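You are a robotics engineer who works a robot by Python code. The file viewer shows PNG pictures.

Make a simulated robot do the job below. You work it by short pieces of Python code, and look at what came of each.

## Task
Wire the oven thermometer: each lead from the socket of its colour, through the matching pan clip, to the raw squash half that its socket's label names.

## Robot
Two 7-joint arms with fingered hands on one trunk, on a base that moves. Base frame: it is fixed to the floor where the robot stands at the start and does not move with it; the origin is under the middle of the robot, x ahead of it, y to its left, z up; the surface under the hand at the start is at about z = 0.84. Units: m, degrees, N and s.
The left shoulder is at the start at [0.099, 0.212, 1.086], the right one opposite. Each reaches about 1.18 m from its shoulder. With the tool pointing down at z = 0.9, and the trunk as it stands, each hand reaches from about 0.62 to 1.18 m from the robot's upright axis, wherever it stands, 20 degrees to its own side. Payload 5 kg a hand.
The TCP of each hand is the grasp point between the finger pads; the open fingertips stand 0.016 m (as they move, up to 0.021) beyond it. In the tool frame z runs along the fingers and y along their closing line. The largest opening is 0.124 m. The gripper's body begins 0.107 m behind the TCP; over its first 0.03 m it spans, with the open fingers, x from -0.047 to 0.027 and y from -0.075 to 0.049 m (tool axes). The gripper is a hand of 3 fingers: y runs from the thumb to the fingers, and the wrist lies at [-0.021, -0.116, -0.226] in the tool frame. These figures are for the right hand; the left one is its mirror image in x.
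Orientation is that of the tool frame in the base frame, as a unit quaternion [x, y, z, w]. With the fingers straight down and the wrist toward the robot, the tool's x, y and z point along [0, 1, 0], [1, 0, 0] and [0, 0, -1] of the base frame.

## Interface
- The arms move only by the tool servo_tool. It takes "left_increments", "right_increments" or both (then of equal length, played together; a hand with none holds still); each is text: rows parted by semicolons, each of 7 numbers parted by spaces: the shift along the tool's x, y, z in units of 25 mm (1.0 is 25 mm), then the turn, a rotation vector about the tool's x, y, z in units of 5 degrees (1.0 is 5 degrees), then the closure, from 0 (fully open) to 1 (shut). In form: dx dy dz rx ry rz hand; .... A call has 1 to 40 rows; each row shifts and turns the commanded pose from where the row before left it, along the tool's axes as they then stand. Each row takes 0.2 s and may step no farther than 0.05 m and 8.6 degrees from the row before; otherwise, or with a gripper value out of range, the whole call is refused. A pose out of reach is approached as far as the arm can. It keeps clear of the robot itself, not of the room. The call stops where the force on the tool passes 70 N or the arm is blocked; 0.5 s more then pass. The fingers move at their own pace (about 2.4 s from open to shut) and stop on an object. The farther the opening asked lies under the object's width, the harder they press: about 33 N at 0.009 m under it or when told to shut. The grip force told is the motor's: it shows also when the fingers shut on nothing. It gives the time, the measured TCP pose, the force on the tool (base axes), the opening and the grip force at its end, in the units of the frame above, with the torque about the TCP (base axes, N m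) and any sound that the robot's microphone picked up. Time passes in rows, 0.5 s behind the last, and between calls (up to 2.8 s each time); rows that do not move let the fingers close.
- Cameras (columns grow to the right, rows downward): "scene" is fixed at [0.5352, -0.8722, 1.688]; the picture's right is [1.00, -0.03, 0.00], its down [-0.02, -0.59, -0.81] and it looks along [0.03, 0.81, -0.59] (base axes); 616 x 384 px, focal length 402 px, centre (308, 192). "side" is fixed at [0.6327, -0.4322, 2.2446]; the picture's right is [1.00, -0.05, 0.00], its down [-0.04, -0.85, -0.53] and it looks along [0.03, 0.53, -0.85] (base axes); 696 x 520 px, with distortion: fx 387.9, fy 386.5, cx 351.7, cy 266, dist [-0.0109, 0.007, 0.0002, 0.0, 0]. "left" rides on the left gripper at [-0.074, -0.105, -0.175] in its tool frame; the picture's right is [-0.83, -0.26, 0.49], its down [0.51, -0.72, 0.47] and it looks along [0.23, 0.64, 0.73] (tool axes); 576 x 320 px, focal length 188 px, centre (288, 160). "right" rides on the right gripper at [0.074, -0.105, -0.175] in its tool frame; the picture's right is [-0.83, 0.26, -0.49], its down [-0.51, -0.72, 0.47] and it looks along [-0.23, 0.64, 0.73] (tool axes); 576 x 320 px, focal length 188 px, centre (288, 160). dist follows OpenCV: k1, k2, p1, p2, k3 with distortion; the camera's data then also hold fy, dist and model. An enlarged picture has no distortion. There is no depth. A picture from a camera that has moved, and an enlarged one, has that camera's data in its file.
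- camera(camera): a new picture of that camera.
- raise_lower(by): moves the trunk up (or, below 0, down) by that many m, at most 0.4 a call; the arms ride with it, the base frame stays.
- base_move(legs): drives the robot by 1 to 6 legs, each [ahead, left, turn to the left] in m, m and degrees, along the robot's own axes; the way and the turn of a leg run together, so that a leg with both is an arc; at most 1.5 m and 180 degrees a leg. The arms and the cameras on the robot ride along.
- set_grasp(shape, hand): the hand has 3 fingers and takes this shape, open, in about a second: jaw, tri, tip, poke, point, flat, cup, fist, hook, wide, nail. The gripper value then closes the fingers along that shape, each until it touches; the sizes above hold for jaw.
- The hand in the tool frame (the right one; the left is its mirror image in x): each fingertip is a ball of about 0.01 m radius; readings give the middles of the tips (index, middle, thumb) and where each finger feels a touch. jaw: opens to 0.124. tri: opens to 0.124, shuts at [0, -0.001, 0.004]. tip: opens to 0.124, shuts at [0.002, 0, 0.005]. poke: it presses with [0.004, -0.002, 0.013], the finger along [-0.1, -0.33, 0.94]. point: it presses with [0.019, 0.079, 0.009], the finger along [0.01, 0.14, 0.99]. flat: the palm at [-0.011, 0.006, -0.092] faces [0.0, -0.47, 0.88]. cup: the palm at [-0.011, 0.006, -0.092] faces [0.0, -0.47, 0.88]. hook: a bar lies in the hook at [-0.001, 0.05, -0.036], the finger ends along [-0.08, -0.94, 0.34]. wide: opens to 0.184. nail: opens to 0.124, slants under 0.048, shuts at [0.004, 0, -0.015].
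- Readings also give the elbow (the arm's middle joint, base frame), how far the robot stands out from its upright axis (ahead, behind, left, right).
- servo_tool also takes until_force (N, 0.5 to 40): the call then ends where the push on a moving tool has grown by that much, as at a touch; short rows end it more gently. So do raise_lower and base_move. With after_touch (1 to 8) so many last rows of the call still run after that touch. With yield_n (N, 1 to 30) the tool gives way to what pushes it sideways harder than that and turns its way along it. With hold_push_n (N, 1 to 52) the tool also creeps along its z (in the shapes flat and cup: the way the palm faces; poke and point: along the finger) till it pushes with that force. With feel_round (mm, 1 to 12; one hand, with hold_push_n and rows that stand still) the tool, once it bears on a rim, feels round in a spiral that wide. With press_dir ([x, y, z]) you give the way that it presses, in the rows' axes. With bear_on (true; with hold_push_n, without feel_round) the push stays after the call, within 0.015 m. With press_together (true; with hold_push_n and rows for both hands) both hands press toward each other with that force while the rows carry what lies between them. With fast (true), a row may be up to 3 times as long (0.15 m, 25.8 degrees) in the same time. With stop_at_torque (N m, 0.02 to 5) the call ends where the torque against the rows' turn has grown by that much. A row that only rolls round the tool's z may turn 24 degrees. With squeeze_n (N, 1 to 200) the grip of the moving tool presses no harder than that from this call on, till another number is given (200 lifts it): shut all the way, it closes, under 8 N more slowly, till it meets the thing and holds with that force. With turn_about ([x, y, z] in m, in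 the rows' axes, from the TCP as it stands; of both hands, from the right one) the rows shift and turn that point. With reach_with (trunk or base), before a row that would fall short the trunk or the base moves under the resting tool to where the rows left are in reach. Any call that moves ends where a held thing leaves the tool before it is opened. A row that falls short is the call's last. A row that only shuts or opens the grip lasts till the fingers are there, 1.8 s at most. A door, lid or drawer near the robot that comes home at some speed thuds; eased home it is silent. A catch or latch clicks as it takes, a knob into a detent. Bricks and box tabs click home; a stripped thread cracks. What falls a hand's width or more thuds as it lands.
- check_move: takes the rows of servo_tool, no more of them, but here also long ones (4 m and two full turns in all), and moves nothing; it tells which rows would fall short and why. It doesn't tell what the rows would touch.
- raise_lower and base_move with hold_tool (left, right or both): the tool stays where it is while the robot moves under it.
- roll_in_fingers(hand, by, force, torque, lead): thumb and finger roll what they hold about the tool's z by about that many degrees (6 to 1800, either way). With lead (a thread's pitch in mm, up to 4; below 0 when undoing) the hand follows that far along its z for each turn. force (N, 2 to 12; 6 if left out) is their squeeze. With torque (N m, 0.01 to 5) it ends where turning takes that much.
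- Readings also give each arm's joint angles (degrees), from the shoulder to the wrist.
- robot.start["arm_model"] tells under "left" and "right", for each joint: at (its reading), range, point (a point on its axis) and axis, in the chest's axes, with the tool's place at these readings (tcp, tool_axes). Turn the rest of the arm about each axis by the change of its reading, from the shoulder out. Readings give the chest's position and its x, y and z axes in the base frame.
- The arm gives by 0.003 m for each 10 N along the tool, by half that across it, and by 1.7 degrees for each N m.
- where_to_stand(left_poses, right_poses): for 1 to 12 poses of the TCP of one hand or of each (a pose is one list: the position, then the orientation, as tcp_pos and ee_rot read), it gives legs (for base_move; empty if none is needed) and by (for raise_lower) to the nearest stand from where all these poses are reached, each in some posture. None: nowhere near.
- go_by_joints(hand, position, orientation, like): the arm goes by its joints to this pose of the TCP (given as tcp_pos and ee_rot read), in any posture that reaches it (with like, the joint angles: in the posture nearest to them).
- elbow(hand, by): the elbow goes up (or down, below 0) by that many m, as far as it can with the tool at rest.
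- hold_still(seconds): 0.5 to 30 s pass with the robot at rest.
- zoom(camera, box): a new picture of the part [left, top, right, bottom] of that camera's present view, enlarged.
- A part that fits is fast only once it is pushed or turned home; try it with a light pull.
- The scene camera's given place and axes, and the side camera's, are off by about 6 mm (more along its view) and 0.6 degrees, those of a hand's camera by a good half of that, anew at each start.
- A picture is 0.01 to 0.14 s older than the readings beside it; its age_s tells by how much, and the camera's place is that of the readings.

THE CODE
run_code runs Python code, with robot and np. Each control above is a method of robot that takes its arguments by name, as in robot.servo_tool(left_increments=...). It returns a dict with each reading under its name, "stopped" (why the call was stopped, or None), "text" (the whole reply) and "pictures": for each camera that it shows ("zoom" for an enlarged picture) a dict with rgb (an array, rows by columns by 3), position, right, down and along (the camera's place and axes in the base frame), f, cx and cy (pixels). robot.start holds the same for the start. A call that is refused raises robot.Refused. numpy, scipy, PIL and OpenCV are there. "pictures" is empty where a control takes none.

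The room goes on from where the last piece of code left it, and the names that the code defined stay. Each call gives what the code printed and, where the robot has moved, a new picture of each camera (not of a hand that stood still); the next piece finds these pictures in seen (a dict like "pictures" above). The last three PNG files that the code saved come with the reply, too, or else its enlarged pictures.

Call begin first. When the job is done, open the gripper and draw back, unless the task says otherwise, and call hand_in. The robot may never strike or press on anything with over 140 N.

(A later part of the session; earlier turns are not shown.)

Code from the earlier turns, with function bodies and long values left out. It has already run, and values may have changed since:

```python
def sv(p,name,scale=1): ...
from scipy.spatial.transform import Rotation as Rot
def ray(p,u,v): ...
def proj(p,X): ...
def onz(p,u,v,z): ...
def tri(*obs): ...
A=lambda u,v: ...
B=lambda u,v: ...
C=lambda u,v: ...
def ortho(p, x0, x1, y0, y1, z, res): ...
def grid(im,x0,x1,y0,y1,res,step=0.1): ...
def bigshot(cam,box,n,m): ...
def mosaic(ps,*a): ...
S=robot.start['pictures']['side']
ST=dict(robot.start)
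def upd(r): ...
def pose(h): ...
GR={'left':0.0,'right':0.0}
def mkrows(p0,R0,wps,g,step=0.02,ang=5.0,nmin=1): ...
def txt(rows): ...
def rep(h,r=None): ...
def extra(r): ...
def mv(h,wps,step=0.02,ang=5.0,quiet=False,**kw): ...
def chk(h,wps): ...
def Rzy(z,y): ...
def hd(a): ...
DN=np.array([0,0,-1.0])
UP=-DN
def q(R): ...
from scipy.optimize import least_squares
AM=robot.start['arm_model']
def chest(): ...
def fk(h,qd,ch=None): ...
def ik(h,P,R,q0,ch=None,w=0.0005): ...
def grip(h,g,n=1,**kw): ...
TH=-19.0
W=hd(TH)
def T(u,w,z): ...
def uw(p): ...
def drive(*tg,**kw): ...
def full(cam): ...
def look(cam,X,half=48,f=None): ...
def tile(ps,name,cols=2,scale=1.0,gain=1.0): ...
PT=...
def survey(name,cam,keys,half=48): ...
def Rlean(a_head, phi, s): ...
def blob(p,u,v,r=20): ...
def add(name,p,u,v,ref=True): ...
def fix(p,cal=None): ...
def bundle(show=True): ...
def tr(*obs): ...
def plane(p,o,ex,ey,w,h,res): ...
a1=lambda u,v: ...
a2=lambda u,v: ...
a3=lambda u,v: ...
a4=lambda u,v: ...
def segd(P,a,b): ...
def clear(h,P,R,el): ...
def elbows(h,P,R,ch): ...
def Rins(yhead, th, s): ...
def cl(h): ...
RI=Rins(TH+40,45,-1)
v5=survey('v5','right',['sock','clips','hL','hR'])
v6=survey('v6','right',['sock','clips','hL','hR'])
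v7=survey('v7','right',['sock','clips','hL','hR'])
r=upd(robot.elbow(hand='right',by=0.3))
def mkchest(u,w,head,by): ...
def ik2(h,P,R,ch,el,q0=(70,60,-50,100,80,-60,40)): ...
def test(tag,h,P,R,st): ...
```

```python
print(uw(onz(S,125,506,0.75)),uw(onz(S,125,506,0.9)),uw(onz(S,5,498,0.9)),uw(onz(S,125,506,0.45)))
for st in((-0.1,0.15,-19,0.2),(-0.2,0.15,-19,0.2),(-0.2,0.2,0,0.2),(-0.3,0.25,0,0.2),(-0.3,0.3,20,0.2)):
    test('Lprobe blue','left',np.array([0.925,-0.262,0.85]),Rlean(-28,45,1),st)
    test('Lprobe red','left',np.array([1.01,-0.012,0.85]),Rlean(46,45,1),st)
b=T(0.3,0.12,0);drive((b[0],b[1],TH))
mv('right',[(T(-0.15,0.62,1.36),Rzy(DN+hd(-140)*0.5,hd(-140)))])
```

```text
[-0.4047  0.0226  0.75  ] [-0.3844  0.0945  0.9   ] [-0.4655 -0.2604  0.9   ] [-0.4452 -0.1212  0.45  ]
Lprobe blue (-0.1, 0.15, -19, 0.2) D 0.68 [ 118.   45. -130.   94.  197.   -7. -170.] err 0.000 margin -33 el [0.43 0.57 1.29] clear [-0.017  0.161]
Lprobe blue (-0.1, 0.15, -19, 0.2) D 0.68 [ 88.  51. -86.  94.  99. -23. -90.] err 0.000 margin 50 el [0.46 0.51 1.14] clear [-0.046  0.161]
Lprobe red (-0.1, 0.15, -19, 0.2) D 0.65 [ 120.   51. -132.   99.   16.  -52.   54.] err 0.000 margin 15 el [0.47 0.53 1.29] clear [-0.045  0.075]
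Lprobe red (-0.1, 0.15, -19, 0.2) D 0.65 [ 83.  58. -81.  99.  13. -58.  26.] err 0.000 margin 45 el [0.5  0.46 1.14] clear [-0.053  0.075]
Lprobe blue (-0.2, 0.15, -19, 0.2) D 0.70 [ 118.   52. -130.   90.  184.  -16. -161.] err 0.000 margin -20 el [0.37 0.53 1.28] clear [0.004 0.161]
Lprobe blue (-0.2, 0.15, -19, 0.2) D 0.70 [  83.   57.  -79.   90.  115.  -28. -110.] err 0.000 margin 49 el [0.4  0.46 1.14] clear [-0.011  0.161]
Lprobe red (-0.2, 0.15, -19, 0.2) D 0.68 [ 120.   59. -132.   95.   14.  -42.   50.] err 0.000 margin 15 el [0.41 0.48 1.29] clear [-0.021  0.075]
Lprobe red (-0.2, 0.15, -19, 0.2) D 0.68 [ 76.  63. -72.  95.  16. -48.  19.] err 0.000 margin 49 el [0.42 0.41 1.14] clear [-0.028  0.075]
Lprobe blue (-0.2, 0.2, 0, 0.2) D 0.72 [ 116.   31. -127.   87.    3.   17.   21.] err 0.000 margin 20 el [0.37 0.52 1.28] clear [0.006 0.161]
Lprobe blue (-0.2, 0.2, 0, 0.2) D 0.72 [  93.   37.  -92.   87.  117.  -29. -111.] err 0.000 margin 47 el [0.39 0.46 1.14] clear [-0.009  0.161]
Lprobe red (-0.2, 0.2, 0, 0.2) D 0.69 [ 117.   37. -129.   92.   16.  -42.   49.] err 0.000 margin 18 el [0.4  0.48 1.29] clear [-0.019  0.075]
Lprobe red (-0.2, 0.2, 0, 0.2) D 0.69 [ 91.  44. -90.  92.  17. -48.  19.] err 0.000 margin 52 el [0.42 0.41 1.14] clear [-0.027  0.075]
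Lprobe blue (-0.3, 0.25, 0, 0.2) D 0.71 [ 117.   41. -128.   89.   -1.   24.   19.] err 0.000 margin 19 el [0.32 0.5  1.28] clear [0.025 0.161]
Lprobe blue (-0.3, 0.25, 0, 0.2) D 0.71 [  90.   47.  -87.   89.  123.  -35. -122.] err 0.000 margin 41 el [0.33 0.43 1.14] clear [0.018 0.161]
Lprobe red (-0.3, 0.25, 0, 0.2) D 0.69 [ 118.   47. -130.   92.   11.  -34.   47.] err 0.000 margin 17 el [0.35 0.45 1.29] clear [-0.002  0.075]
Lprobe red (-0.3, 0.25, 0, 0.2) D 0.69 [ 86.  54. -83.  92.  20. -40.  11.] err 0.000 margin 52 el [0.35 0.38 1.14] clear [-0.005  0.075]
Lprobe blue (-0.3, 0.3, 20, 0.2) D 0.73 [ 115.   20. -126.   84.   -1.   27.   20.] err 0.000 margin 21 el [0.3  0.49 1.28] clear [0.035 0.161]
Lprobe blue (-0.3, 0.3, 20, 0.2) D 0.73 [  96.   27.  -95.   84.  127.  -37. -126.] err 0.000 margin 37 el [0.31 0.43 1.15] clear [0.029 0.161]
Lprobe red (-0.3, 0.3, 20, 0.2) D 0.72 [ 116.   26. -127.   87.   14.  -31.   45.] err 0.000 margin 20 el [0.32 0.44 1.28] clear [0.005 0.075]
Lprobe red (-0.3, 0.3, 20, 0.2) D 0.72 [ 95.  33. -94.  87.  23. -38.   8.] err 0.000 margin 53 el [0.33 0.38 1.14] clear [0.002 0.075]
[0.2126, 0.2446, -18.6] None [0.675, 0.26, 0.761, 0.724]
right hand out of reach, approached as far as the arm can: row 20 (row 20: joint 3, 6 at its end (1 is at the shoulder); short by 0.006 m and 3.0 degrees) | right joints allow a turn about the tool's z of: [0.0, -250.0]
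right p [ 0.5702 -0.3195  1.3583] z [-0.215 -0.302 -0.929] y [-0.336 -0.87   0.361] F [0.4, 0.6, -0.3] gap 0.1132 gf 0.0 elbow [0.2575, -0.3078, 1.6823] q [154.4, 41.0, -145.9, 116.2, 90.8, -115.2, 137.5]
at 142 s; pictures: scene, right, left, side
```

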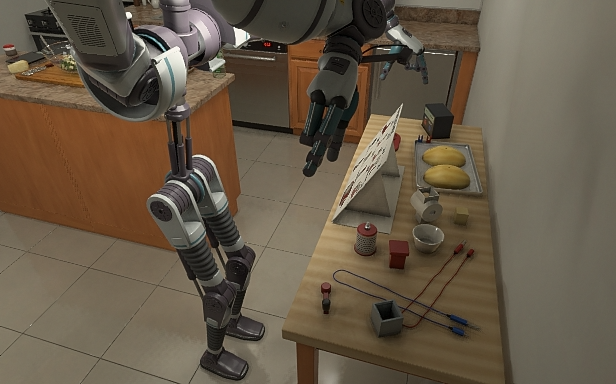

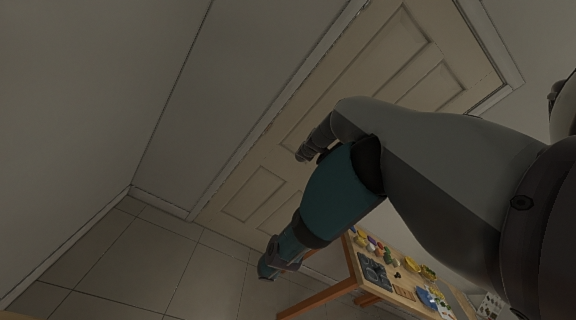

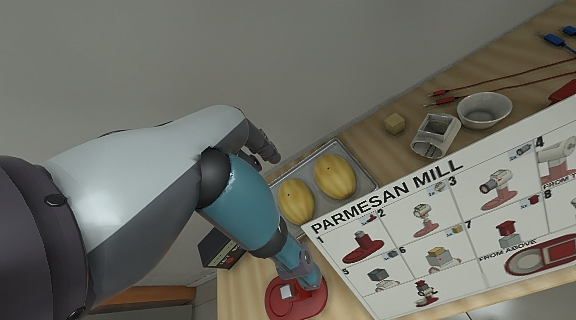

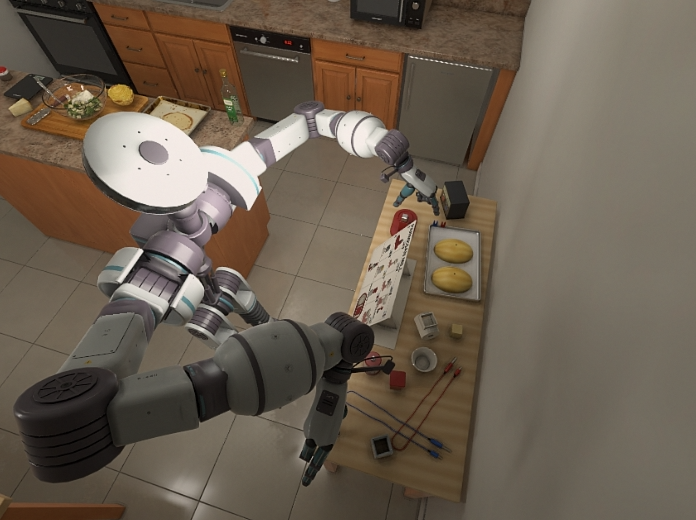

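```python
mv('right',[(T(0.0,0.72,1.3),Rzy(DN,W))])
mv('left',[(T(0.62,0.72,1.32),Rzy(DN,W))])
def elbows(h,P,R,ch,sw=(30,60,90)):
    sh=ch[0]+ch[1]@np.array(AM[h]['point'][1]);wr=P+R@np.array([0.021 if h=='left' else -0.021,-0.116,-0.226])
    L1=0.479;L2=0.443;D=np.linalg.norm(wr-sh)
    if D>L1+L2-0.01: return None,D
    n=(wr-sh)/D;a=(L1**2-L2**2+D*D)/(2*D);r=np.sqrt(L1**2-a*a)
    e1=UP-n*n[2];e1/=np.linalg.norm(e1);e2=np.cross(e1,n)*(1 if h=='left' else -1)
    return [sh+n*a+r*(e1*np.cos(np.radians(s))+e2*np.sin(np.radians(s))) for s in sw],D
for by in(0.2,0.285):
 for u,w,hh in((-0.08,0.05,-19),(-0.08,0,-19),(-0.08,-0.03,-19),(-0.08,0.05,10),(-0.08,0.1,10),(-0.08,0.1,30),(-0.15,0.2,40)):
  out=[]
  for ph in(45,35):
    P=np.array([0.925,-0.262,0.85]);R=Rlean(-28,ph,1)
    es,D=elbows('left',P,R,mkchest(u,w,hh,by),(60,90,120))
    out.append((ph,round(float(D),2),None if es is None else [round(float(clear('left',P,R,e)[0]),3) for e in es]))
  print(by,u,w,hh,out)
```

```text
right joints allow a turn about the tool's z of: [130.0, -210.0]
right p [ 0.6773 -0.2332  1.307 ] z [ 0.003 -0.005 -1.   ] y [ 0.945 -0.327  0.005] F [0.2, 0.1, 0.6] gap 0.1132 gf 0.1 elbow [0.1671, -0.414, 1.5113] q [139.1, 67.2, -119.2, 121.5, 78.3, -68.6, 56.1]
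left joints allow a turn about the tool's z of: [210.0, -140.0]
left p [0.8832 0.353  1.3125] z [-0.01  0.   -1.  ] y [ 0.945 -0.328 -0.01 ] F [0.0, 0.2, -0.6] gap 0.1161 gf 0.0 elbow [0.6525, 0.7406, 1.272] q [69.2, 58.3, -30.7, 119.9, 64.1, -101.7, 42.0]
0.2 -0.08 0.05 -19 [(45, 0.77, [-0.003, -0.02, -0.011]), (35, 0.8, [0.011, -0.016, -0.007])]
0.2 -0.08 0 -19 [(45, 0.82, [0.013, -0.0, 0.008]), (35, 0.84, [0.024, 0.008, 0.017])]
0.2 -0.08 -0.03 -19 [(45, 0.85, [0.025, 0.014, 0.022]), (35, 0.87, [0.037, 0.026, 0.033])]
0.2 -0.08 0.05 10 [(45, 0.88, [0.038, 0.03, 0.036]), (35, 0.9, [0.055, 0.049, 0.054])]
0.2 -0.08 0.1 10 [(45, 0.83, [0.016, 0.004, 0.012]), (35, 0.85, [0.027, 0.013, 0.021])]
0.2 -0.08 0.1 30 [(45, 0.9, [0.057, 0.052, 0.057]), (35, 0.92, None)]
0.2 -0.15 0.2 40 [(45, 0.85, [0.048, 0.04, 0.05]), (35, 0.87, [0.06, 0.052, 0.061])]
0.285 -0.08 0.05 -19 [(45, 0.85, [0.026, 0.017, 0.026]), (35, 0.87, [0.041, 0.028, 0.036])]
0.285 -0.08 0 -19 [(45, 0.9, [0.052, 0.047, 0.052]), (35, 0.92, None)]
0.285 -0.08 -0.03 -19 [(45, 0.93, None), (35, 0.95, None)]
0.285 -0.08 0.05 10 [(45, 0.95, None), (35, 0.97, None)]
0.285 -0.08 0.1 10 [(45, 0.9, [0.059, 0.055, 0.06]), (35, 0.92, None)]
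0.285 -0.08 0.1 30 [(45, 0.96, None), (35, 0.98, None)]
0.285 -0.15 0.2 40 [(45, 0.91, [0.087, 0.086, 0.09]), (35, 0.93, None)]
at 150 s; pictures: scene, right, left, side
```

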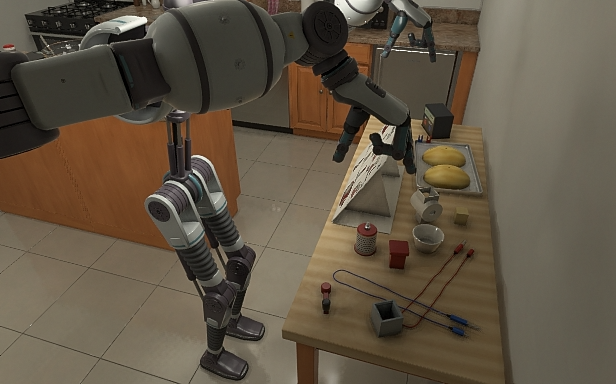

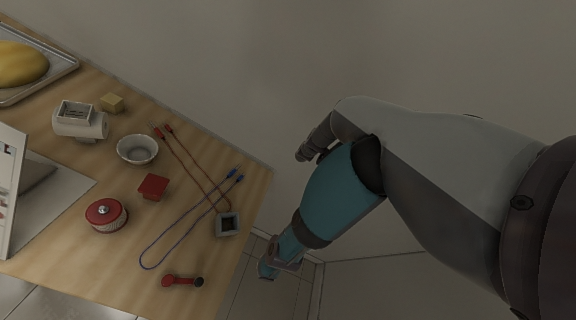

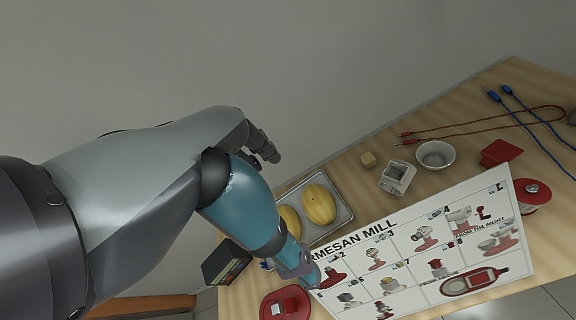

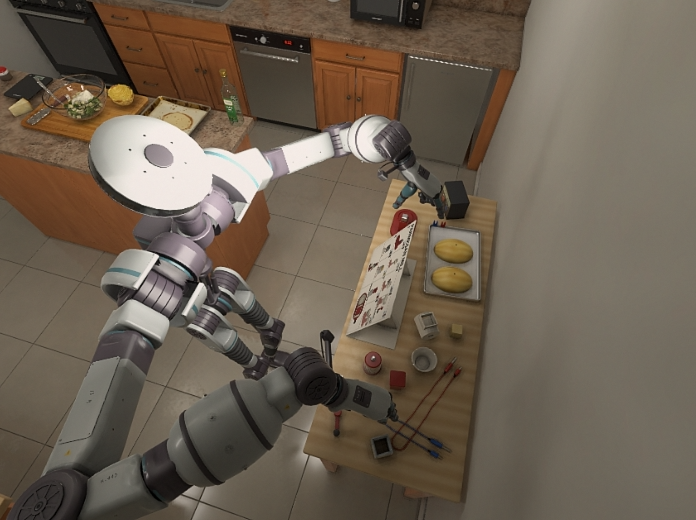

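```python
mv('left',[(T(0.75,0.66,1.42),Rzy(DN,W))],quiet=True)
r=upd(robot.raise_lower(by=-0.085));extra(r)
PT['bp']=np.array([0.926,-0.264,0.847]);PT['bg']=np.array([0.914,-0.296,0.847]);PT['rp']=np.array([1.012,-0.013,0.847]);PT['rg']=np.array([1.041,-0.031,0.847])
mv('right',[(T(-0.03,0.86,1.05),Rzy(DN,W),0.72)]);cl('right')
PT['b']=(PT['bp']+PT['bg'])/2;PT['r']=(PT['rp']+PT['rg'])/2
w0=survey('w0','right',['b','r'])
R=Rlean(-28,10,-1)
wp=[(PT['bp']+UP*0.08,R)]
print(chk('right',wp+[(PT['bp'],R)])['text'])
tile(w0,'a.png',gain=1.4)
```

```text
right joints allow a turn about the tool's z of: [130.0, -200.0]
right p [ 0.8043 -0.3087  1.0488] z [-0.003 -0.002 -1.   ] y [ 0.946 -0.325 -0.002] F [-0.1, -1.3, 1.2] gap 0.0317 gf 0.1 elbow [0.2796, -0.4412, 1.2013] q [88.9, 63.9, -61.1, 110.8, 56.9, -73.5, 45.2]
right card/wall clearance [0.286 0.149]
every row is in reach
right fingertips at the last pose, as now bent (base frame): [[0.939, -0.24, 0.841], [0.926, -0.269, 0.905], [0.913, -0.29, 0.843]]
at 161 s; pictures: scene, right, left, side, a.png
```

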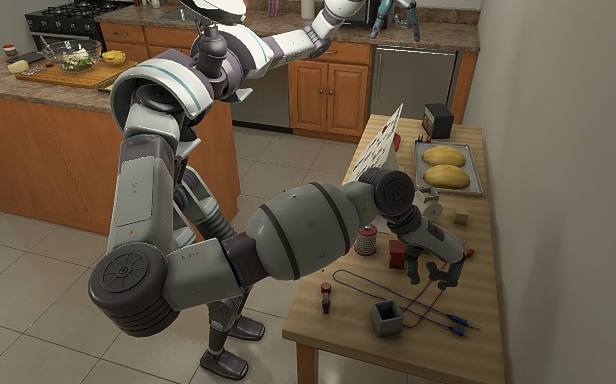

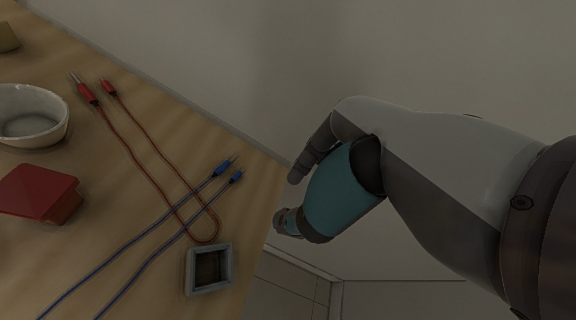

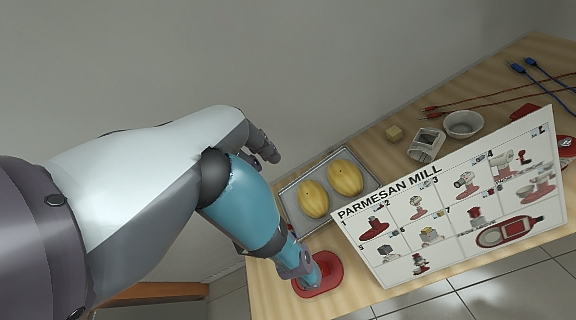

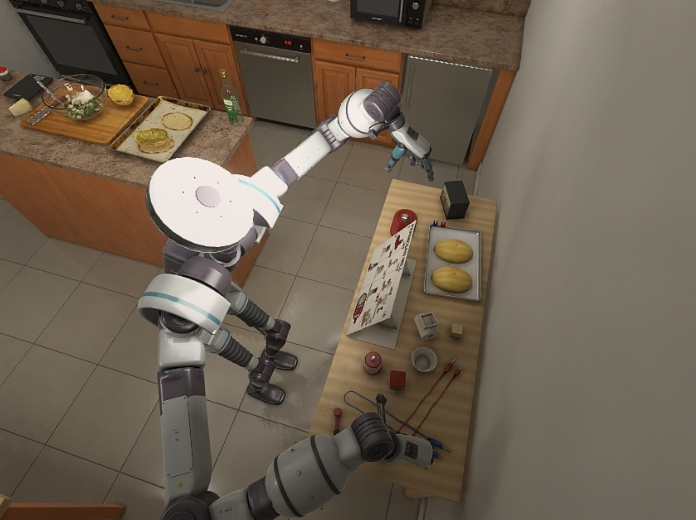

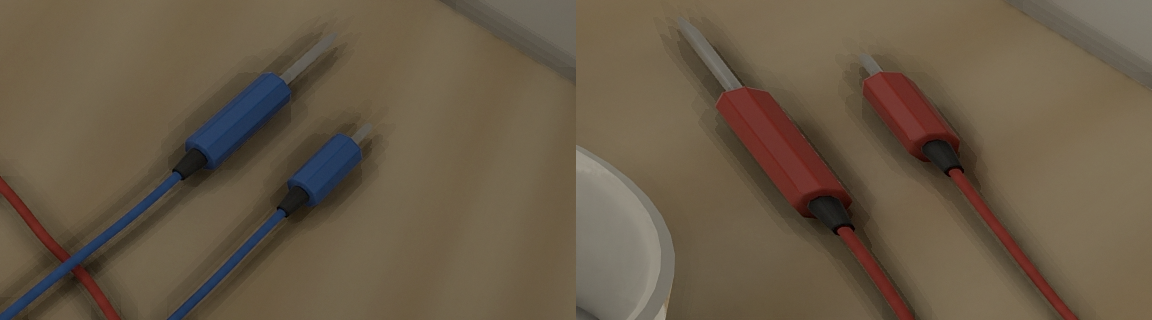

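```python
R=Rlean(-28,10,-1)
mv('right',[(PT['bp']+UP*0.12,R),(PT['bp']+UP*0.07,R)]);cl('right')
w1=survey('w1','right',['b'],40)
s1=look('scene',PT['b'],45);s2=look('side',PT['b'],50)
tile([w1[0],w0[0]],'a.png',gain=1.4,scale=1.5);tile([s1,s2],'b.png',gain=1.3)
```

```text
right joints allow a turn about the tool's z of: [210.0, -120.0]
right p [ 0.9268 -0.2653  0.9176] z [ 0.155 -0.08  -0.985] y [0.469 0.883 0.002] F [0.4, 0.6, 0.3] gap 0.0317 gf 0.1 elbow [0.4112, -0.379, 1.1369] q [87.0, 44.8, -63.3, 75.4, 97.9, -64.7, -64.2]
right card/wall clearance [0.323 0.104]
at 170 s; pictures: scene, right, side, a.png, b.png
```

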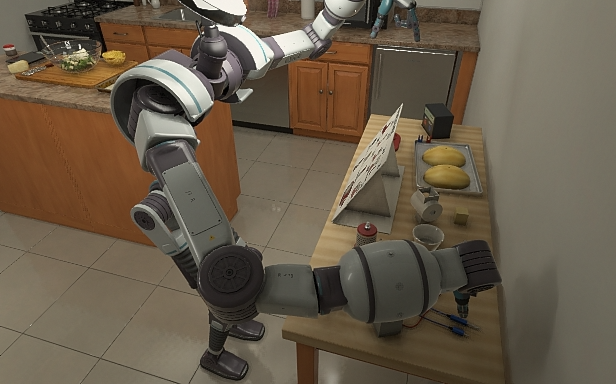

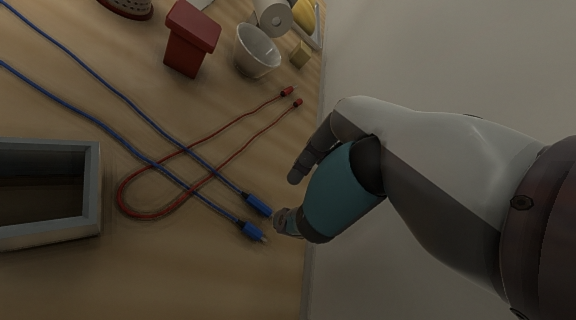

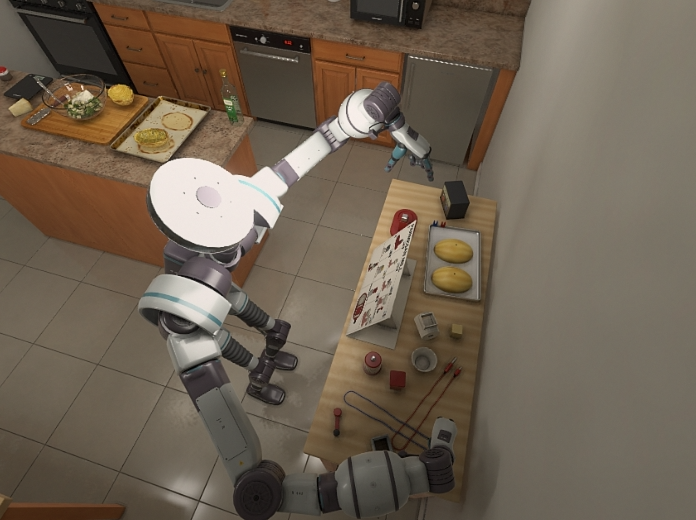

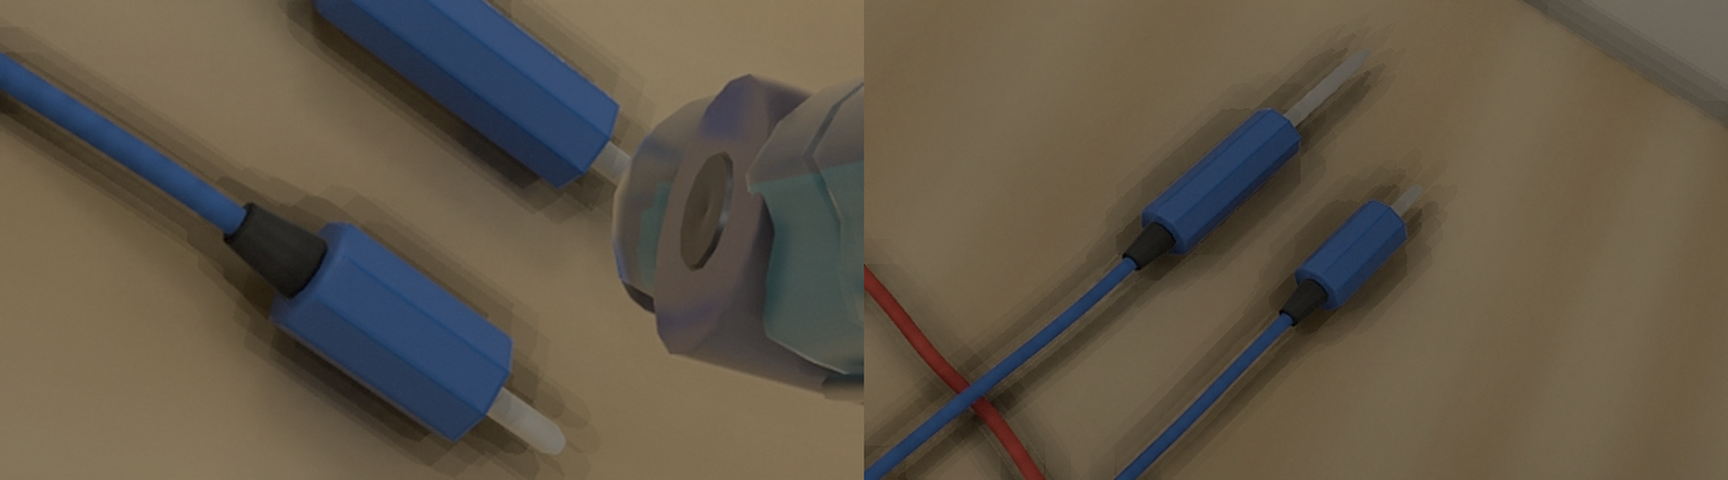

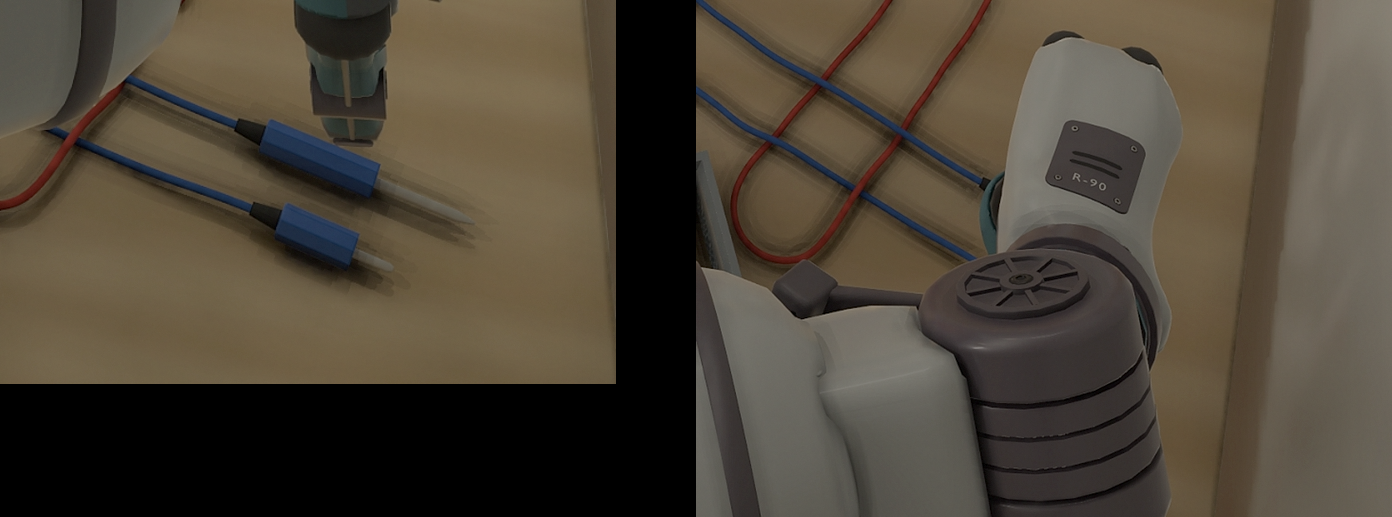

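```python
add('bgJ',w1[0],237/1.5,221/1.5,False);add('bgT',w1[0],564/1.5,446/1.5,False)
add('bgJ',w0[0],424/1.5,319/1.5,False);add('bgT',w0[0],557/1.5,187/1.5,False);add('bpJ',w0[0],267/1.5,263/1.5,False);add('bpT',w0[0],505/1.5,50/1.5,False)
add('bgJ',s1,252,208,False);add('bgT',s1,392,268,False);add('bpJ',s1,236,125,False);add('bpT',s1,473,222,False)
add('bpJ',s2,983-696,182,False)
bundle()
print()
for k in('bg','bp'):
    d=PT[k+'T']-PT[k+'J'];print(k,np.linalg.norm(d),np.degrees(np.arctan2(d[1],d[0])))
z=PT['bgJ'][2]
for nm,J,pts in(('plug','bg',[(281,218),(354,250)]),('probe','bp',[(266,138),(376,180)])):
    a=PT[J+'T']-PT[J+'J'];a/=np.linalg.norm(a)
    print(nm,[(onz(fix(s1),u,v,z)-PT[J+'J'])@a for u,v in pts])
print('width',np.linalg.norm(onz(fix(w1[0]),513/1.5,345/1.5,z)-onz(fix(w1[0]),455/1.5,441/1.5,z)))
```

```text
left [-1.4 -2.3  2.7] [0.14 0.11 0.12] +- [0.9 0.9 1. ]
right [-1.7  4.2  3.4] [-0.08  0.08 -0.23] +- [0.7 1.  1. ]
scene [-2.6  0.3 -0.8] [ 0.39 -0.02  0.3 ] +- [3.9 3.4 3.9]
side [ 0.4 -0.6 -2.1] [0.07 0.11 0.02] +- [4.4 3.9 2.4]
bgJ [ 0.8936 -0.2813  0.8491] [1.1 0.7 2.5]
bgT [ 0.9342 -0.3081  0.8504] [1.3 0.7 2.3]
bpJ [ 0.8997 -0.2457  0.8488] [1.1 0.9 2.5]
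bpT [ 0.9696 -0.2908  0.8503] [1.4 0.9 2.3]
hL [1.1272 0.5008 0.9002] [0.5 0.7 0.9]
hR [1.0928 0.3578 0.9003] [0.5 0.7 1. ]
sB [1.1284 0.7254 0.8761] [0.5 0.6 0.9]
sR [1.1257 0.7851 0.8764] [0.6 0.6 1. ]
sR left [0.9 0. ]; sB left [0.8 0.3]; hL left [0.6 0.9]; hR left [0.8 1.2]; sR left [-0.3 -0.1]; sB left [-0.3  0. ]; hL left [0.1 0.2]; sR left [0.  0.1]; sB left [0.1 0. ]; hL left [-0.3 -0.5]; hR left [-0.8 -1.8]; sR left [ 0.2 -0.3]; sB left [ 0.1 -0.2]; hL left [-0.1  0. ]; hR left [-0.4  0.1]; sB right [0.1 0.6]; hL right [-0.  1.]; hR right [-0.1  1.1]; sR scene [-0.2  0.1]; sB scene [ 0.1 -0.1]; hL scene [ 0.1 -0.1]; hR scene [0.2 0.2]; sR side [-0.2 -0. ]; sB side [-0.1  0. ]; hL side [0.3 0. ]; hR side [ 0.3 -0. ]; sR right [0.9 0.3]; sB right [0.4 0.2]; hL right [-0.   0.3]; sR right [-0.6 -1.5]; sB right [-0.5 -0.7]; hL right [-0.3 -0.3]; hR right [-0.6  0. ]; sR right [ 0.5 -0.6]; sB right [ 0.2 -0.1]; hL right [0.1 0.1]; bgJ right [0.5 0.3]; bgT right [-0.   0.2]; bgJ right [-0.3 -0.3]; bgT right [-0.3  0.1]; bpJ right [-0.1 -0.3]; bpT right [-0.   0.3]; bgJ scene [-0.4  0.1]; bgT scene [ 0.1 -0.1]; bpJ scene [0.1 0. ]; bpT scene [ 0.1 -0.1]; bpJ side [-0.2  0. ]; 
bg 0.04871316297202162 -33.45692975368613
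bp 0.08320190337542334 -32.834632839638026
plug [np.float64(0.010198734606547551), np.float64(0.03557209260733056)]
probe [np.float64(0.010887779222532019), np.float64(0.049585838205573454)]
width 0.013159732862933203
at 170 s; pictures: none, as the robot has not moved
```

```python
R=Rlean(-33,5,-1);a=hd(-33)
G=PT['bpJ']+a*0.019+hd(57)*0.002;G[2]=0.858
mv('right',[(G+UP*0.035,R,0.81)])
grip('right',0.81,2);print(ST['right_finger_gap'],ST['right_fingertips'])
mv('right',[(G+UP*0.015,R)],quiet=True)
r=mv('right',[(G-UP*0.008,R)],step=0.002,until_force=3)
print(r['text'])
p1=look('right',G,40);p2=look('scene',G,45)
tile([p1,p2],'a.png',gain=1.4,scale=1.3)
```

```text
right joints allow a turn about the tool's z of: [210.0, -120.0]
right p [ 0.9172 -0.2561  0.8934] z [ 0.068 -0.045 -0.997] y [ 0.542  0.84  -0.001] F [0.7, 0.5, 0.9] gap 0.0225 gf 0.2 elbow [0.4118, -0.3752, 1.1251] q [85.8, 44.1, -64.0, 74.7, 97.3, -64.6, -57.8]
0.0226 [[0.0025, 0.0219, 0.0054], [-0.0126, -0.0051, -0.0558], [0.0003, -0.0225, 0.0038]]
right joints allow a turn about the tool's z of: [210.0, -120.0] | stopped in row 10 (right hand): the force on the tool changed by as much as was asked; the commanded pose now lies on the row's line, as far along as the tool got
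right p [ 0.916  -0.2544  0.8574] z [ 0.072 -0.052 -0.996] y [ 0.542  0.84  -0.005] F [0.1, 0.0, 0.7] gap 0.0228 gf 0.1 elbow [0.4131, -0.3697, 1.1134] q [83.4, 43.2, -63.8, 73.3, 96.2, -62.7, -59.5]
STOPPED stopped in row 10 (right hand): the force on the tool changed by as much as was asked; the commanded pose now lies on the row's line, as far along as the tool got
clock: 176.7
left_tcp_pos: [0.869, 0.4937, 1.3359]
left_ee_rot: [0.815, 0.58, -0.002, -0.001]
left_force: [0.1, 0.2, 0.4]
left_torque: [0.0, 0.0, 0.0]
left_finger_gap: 0.1161
left_grasp_force: 0.0
left_shape: tip
left_fingertips: [[-0.0018, 0.0707, 0.0035], [0.0129, -0.0038, -0.0572], [0.0003, -0.0716, 0.0022]]
left_joint angles: [81.3, 73.5, -11.1, 119.2, 81.8, -106.7, 32.4]
left_elbow: [0.6157, 0.814, 1.2391]
right_tcp_pos: [0.916, -0.2544, 0.8574]
right_ee_rot: [0.282, 0.958, -0.015, 0.042]
right_force: [0.1, 0.0, 0.7]
right_torque: [0.01, 0.01, 0.01]
right_finger_gap: 0.0228
right_grasp_force: 0.1
right_shape: tip
right_fingertips: [[0.0025, 0.0219, 0.0054], [-0.0126, -0.0051, -0.0558], [0.0003, -0.0225, 0.0038]]
right_joint angles: [83.4, 43.2, -63.8, 73.3, 96.2, -62.7, -59.5]
right_elbow: [0.4131, -0.3697, 1.1134]
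right joints allow a turn about the tool's z of: [210.0, -120.0]
trunk travel left (down, up): [-0.473, 0.091]
robot x, y, heading: [0.2125, 0.2443, -18.6]
stands out: [0.868, 0.26, 0.76, 0.606]
chest position: [0.251, 0.2322, 1.2905]
chest axes: [[0.8698, -0.2966, -0.3943], [0.3227, 0.9465, 0.0], [0.3732, -0.1272, 0.919]]
stopped in row 10 (right hand): the force on the tool changed by as much as was asked; the commanded pose now lies on the row's line, as far along as the tool got
at 178 s; pictures: scene, right, side, a.png
```

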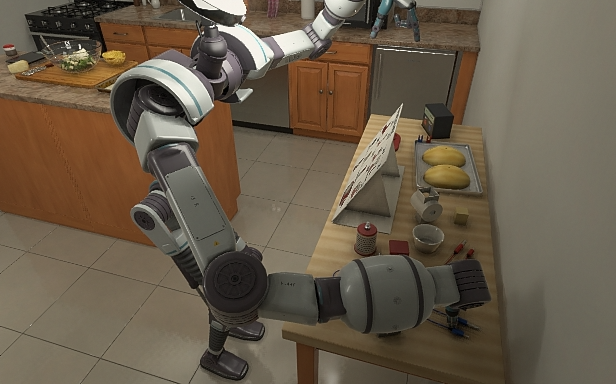

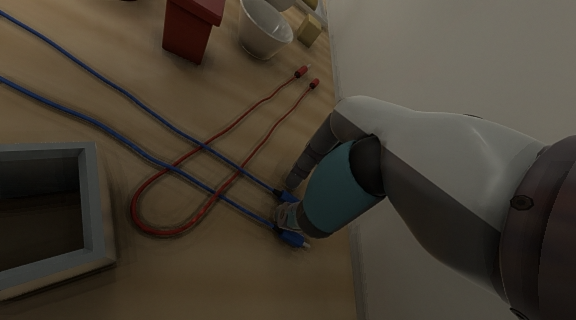

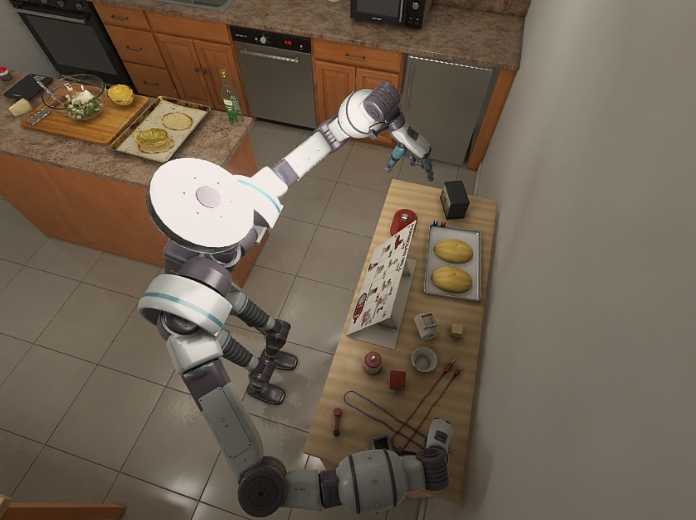

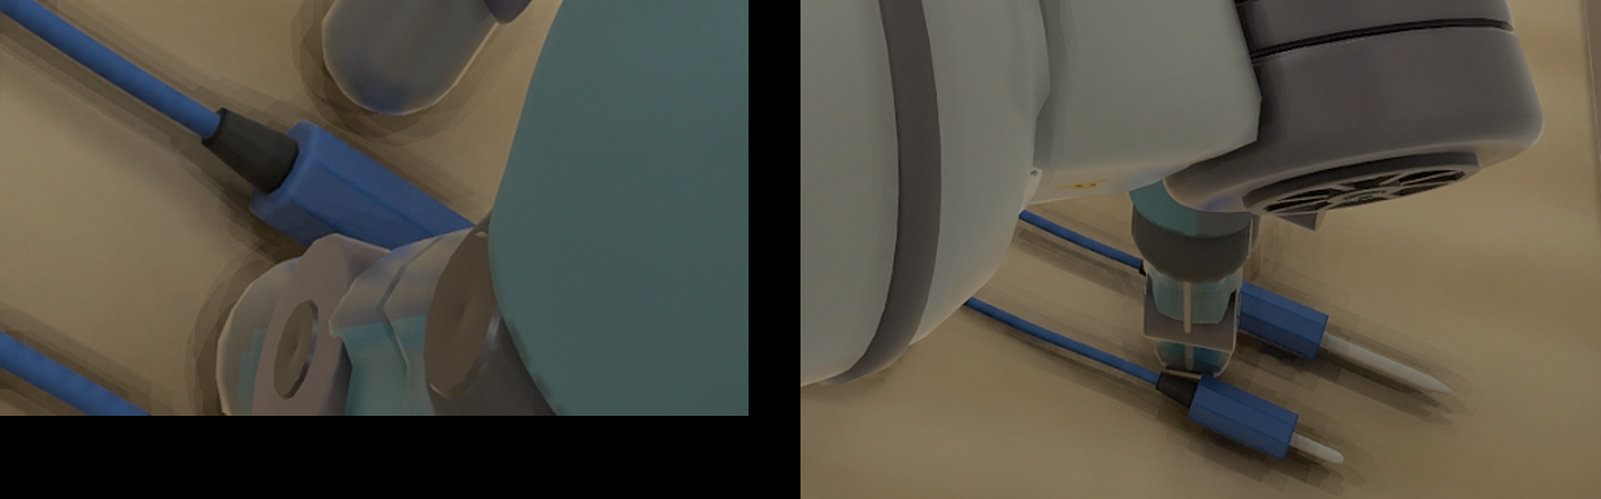

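```python
r=grip('right',1.0,4,squeeze_n=20);extra(r);rep('right',r);print([l for l in r['text'].split('\n') if l.startswith('right_') and ('finger' in l or 'touch' in l)])
P,_=pose('right')
r=mv('right',[(P+UP*0.03,R)],step=0.006)
print([l for l in r['text'].split('\n') if l.startswith('right_') and ('finger' in l or 'touch' in l)])
P,_=pose('right')
p1=look('right',P,40);p2=look('scene',P,45)
tile([p1,p2],'a.png',gain=1.4,scale=1.3)
```

```text
right joints allow a turn about the tool's z of: [210.0, -120.0]
right p [ 0.9172 -0.2536  0.8583] z [ 0.072 -0.052 -0.996] y [ 0.542  0.84  -0.005] F [-0.5, 1.1, 2.1] gap 0.0039 gf 5.2 elbow [0.4131, -0.3697, 1.1134] q [83.4, 43.2, -63.8, 73.4, 96.2, -62.7, -59.4]
['right_finger_gap: 0.0039', 'right_fingertips: [[0.0026, 0.0124, 0.0061], [-0.0136, -0.0039, -0.0627], [0.0002, -0.0144, 0.0036]]', 'right_touch: [[0.0027, 0.006, 0.0091], -, [0.0012, -0.0071, 0.0083]]']
right joints allow a turn about the tool's z of: [210.0, -120.0] | stopped in row 5 (right hand): the held thing left the tool; the commanded pose is now the measured one
right p [ 0.9181 -0.2542  0.8791] z [ 0.072 -0.052 -0.996] y [ 0.542  0.84  -0.005] F [-0.1, -0.1, 0.5] gap 0.0 gf 9.8 elbow [0.4149, -0.3729, 1.1145] q [84.3, 43.7, -63.0, 74.7, 95.9, -64.1, -57.9]
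STOPPED stopped in row 5 (right hand): the held thing left the tool; the commanded pose is now the measured one
['right_finger_gap: 0.0', 'right_fingertips: [[0.004, 0.0061, 0.0054], [-0.0133, -0.0038, -0.0636], [0.0007, -0.0085, 0.003]]']
at 184 s; pictures: scene, right, side, a.png
```

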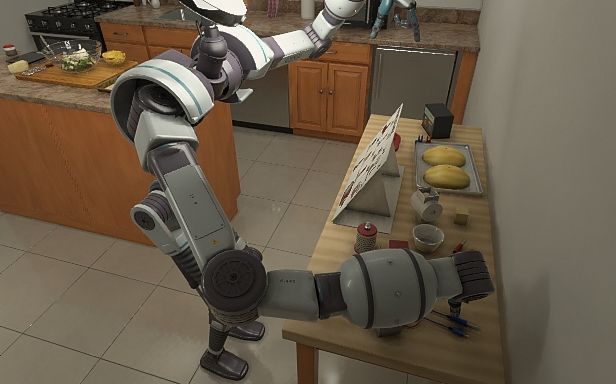

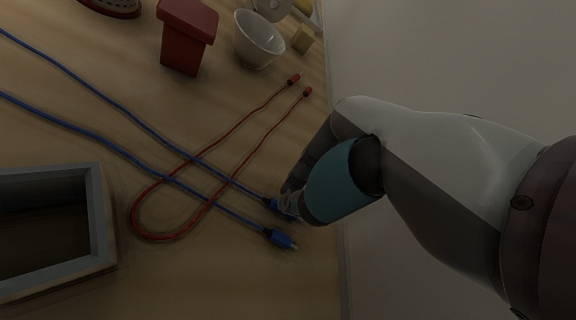

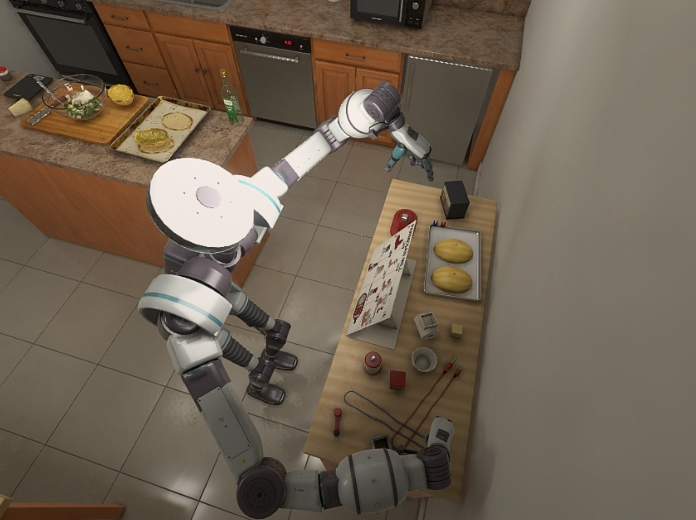

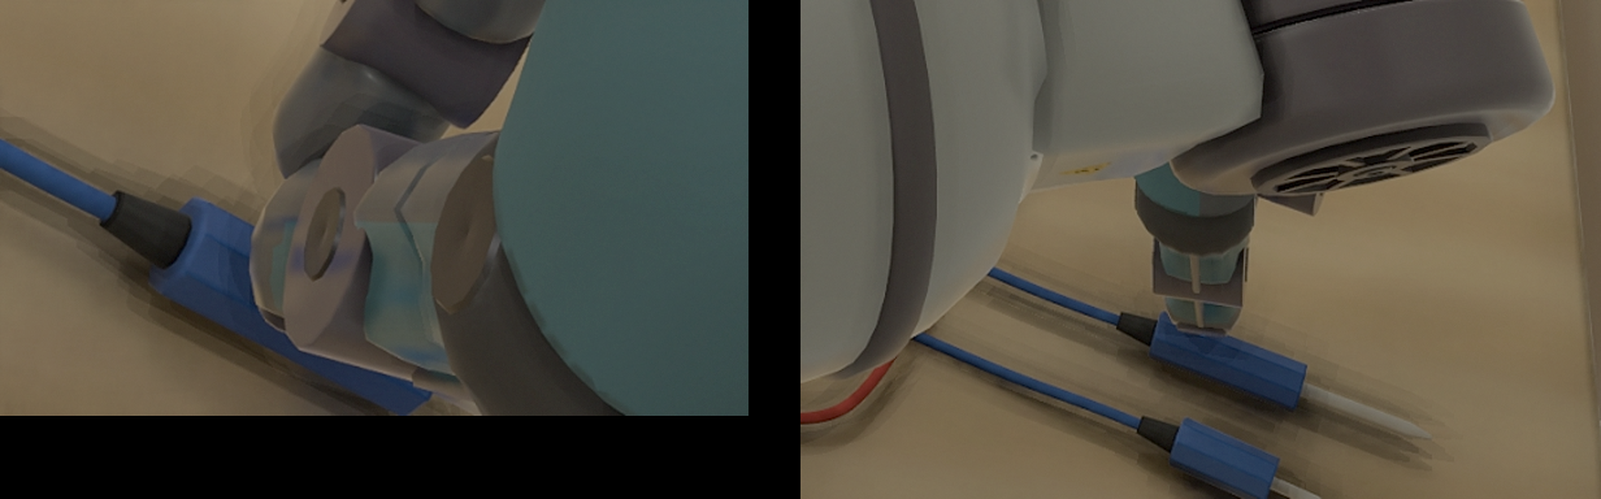

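```python
def fing(r,h): print([l for l in r['text'].split('\n') if l.startswith(h+'_') and ('finger' in l or 'touch' in l)])
R0=Rlean(-33,0,-1)
Q=G+hd(57)*0.06;Q[2]=0.885
mv('right',[(np.array([G[0],G[1],0.89]),R,1.0),(Q,R0,0.81)],quiet=True);grip('right',0.81,3)
mv('right',[(Q-UP*0.018,R0)],quiet=True)
r=mv('right',[(Q-UP*0.04,R0)],step=0.0015,until_force=3);fing(r,'right')
P,_=pose('right')
p1=look('right',P,40);p2=look('scene',P,45)
tile([p1,p2],'a.png',gain=1.4,scale=1.3)
```

```text
right joints allow a turn about the tool's z of: [220.0, -110.0] | stopped in row 9 (right hand): the force on the tool changed by as much as was asked; the commanded pose now lies on the row's line, as far along as the tool got
right p [ 0.9508 -0.2046  0.8564] z [ 0.004 -0.001 -1.   ] y [0.545 0.839 0.001] F [0.5, 0.7, 0.8] gap 0.0222 gf 0.1 elbow [0.4614, -0.3356, 1.1053] q [85.0, 36.3, -64.0, 67.3, 96.5, -65.9, -56.9]
STOPPED stopped in row 9 (right hand): the force on the tool changed by as much as was asked; the commanded pose now lies on the row's line, as far along as the tool got
['right_finger_gap: 0.0222', 'right_fingertips: [[0.0019, 0.0214, 0.0055], [-0.0135, -0.0041, -0.0568], [0.0002, -0.0227, 0.0042]]']
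at 193 s; pictures: scene, right, side, a.png
```

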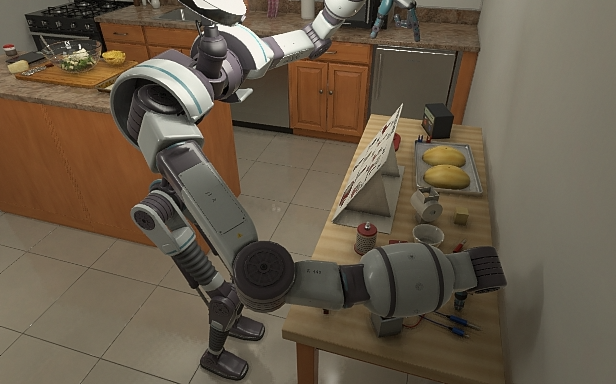

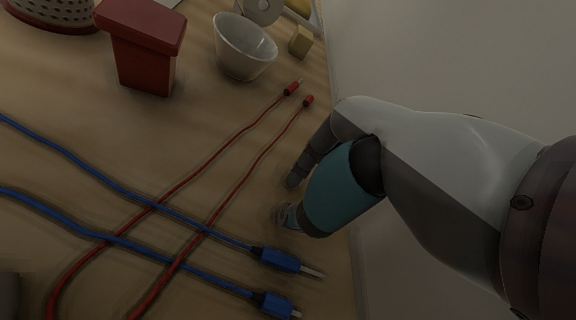

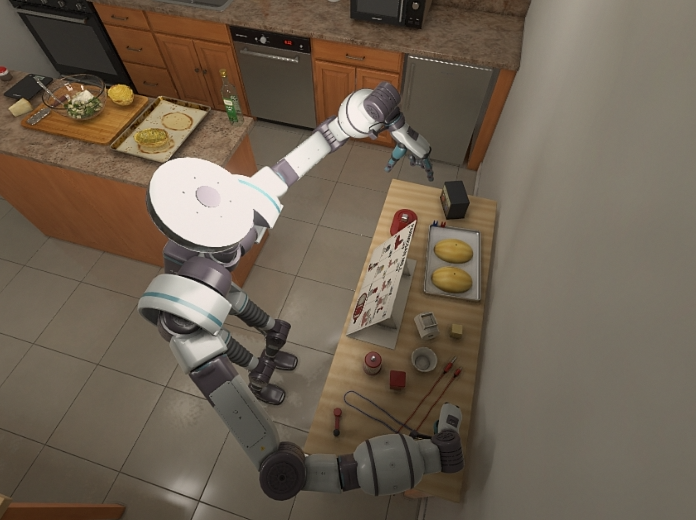

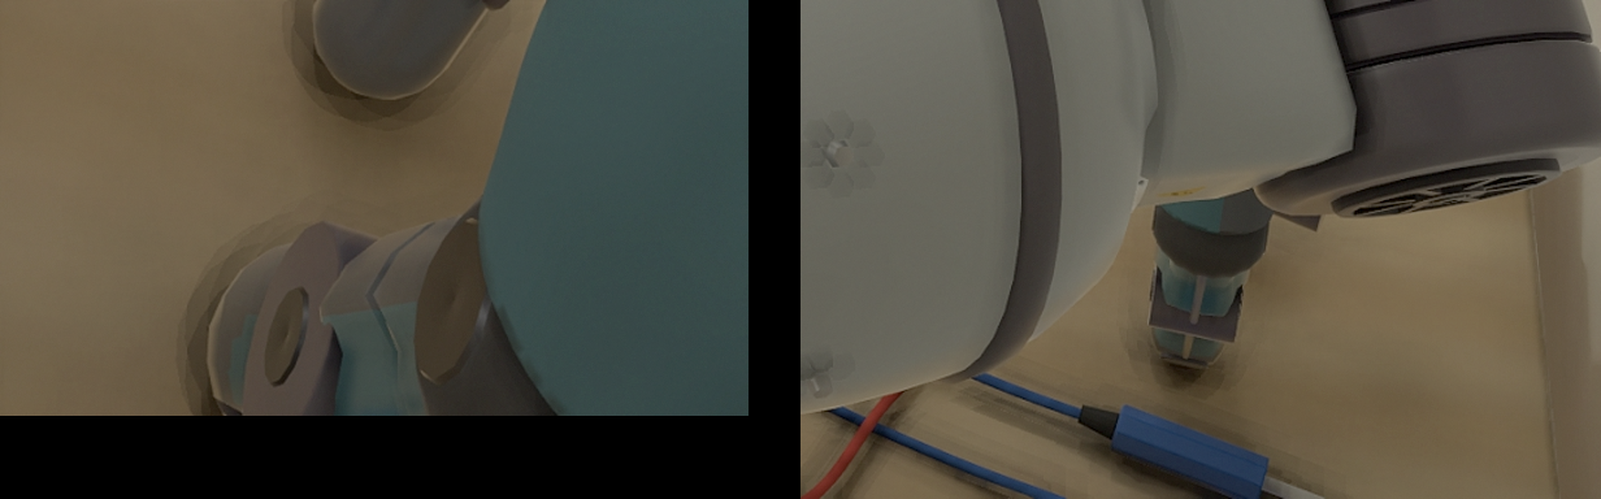

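```python
Q2=np.array([0.86,-0.22,0.98]);Rn=Rzy(DN,hd(0))
mv('right',[(Q+UP*0.04,R0),(Q2,Rn)],quiet=True)
upd(robot.set_grasp(shape='nail',hand='right'));GR['right']=0
out=[]
for g in(0.72,0.8,0.88):
    r=grip('right',g,3);fing(r,'right')
    P,_=pose('right');out.append(look('scene',P+UP*0.02,45))
out.append(look('right',P,48))
tile(out,'a.png',gain=1.5,scale=1.2)
```

```text
['right_finger_gap: 0.035', 'right_fingertips: [[0.0037, 0.0282, -0.0147], [-0.0135, -0.0041, -0.0568], [0.0036, -0.0291, -0.0159]]']
['right_finger_gap: 0.0243', 'right_fingertips: [[0.0044, 0.0218, -0.0132], [-0.0135, -0.0041, -0.0568], [0.002, -0.0232, -0.0155]]']
['right_finger_gap: 0.0141', 'right_fingertips: [[0.005, 0.0176, -0.0132], [-0.0135, -0.0041, -0.0568], [0.0033, -0.0177, -0.0164]]']
at 208 s; pictures: scene, right, side, a.png
```

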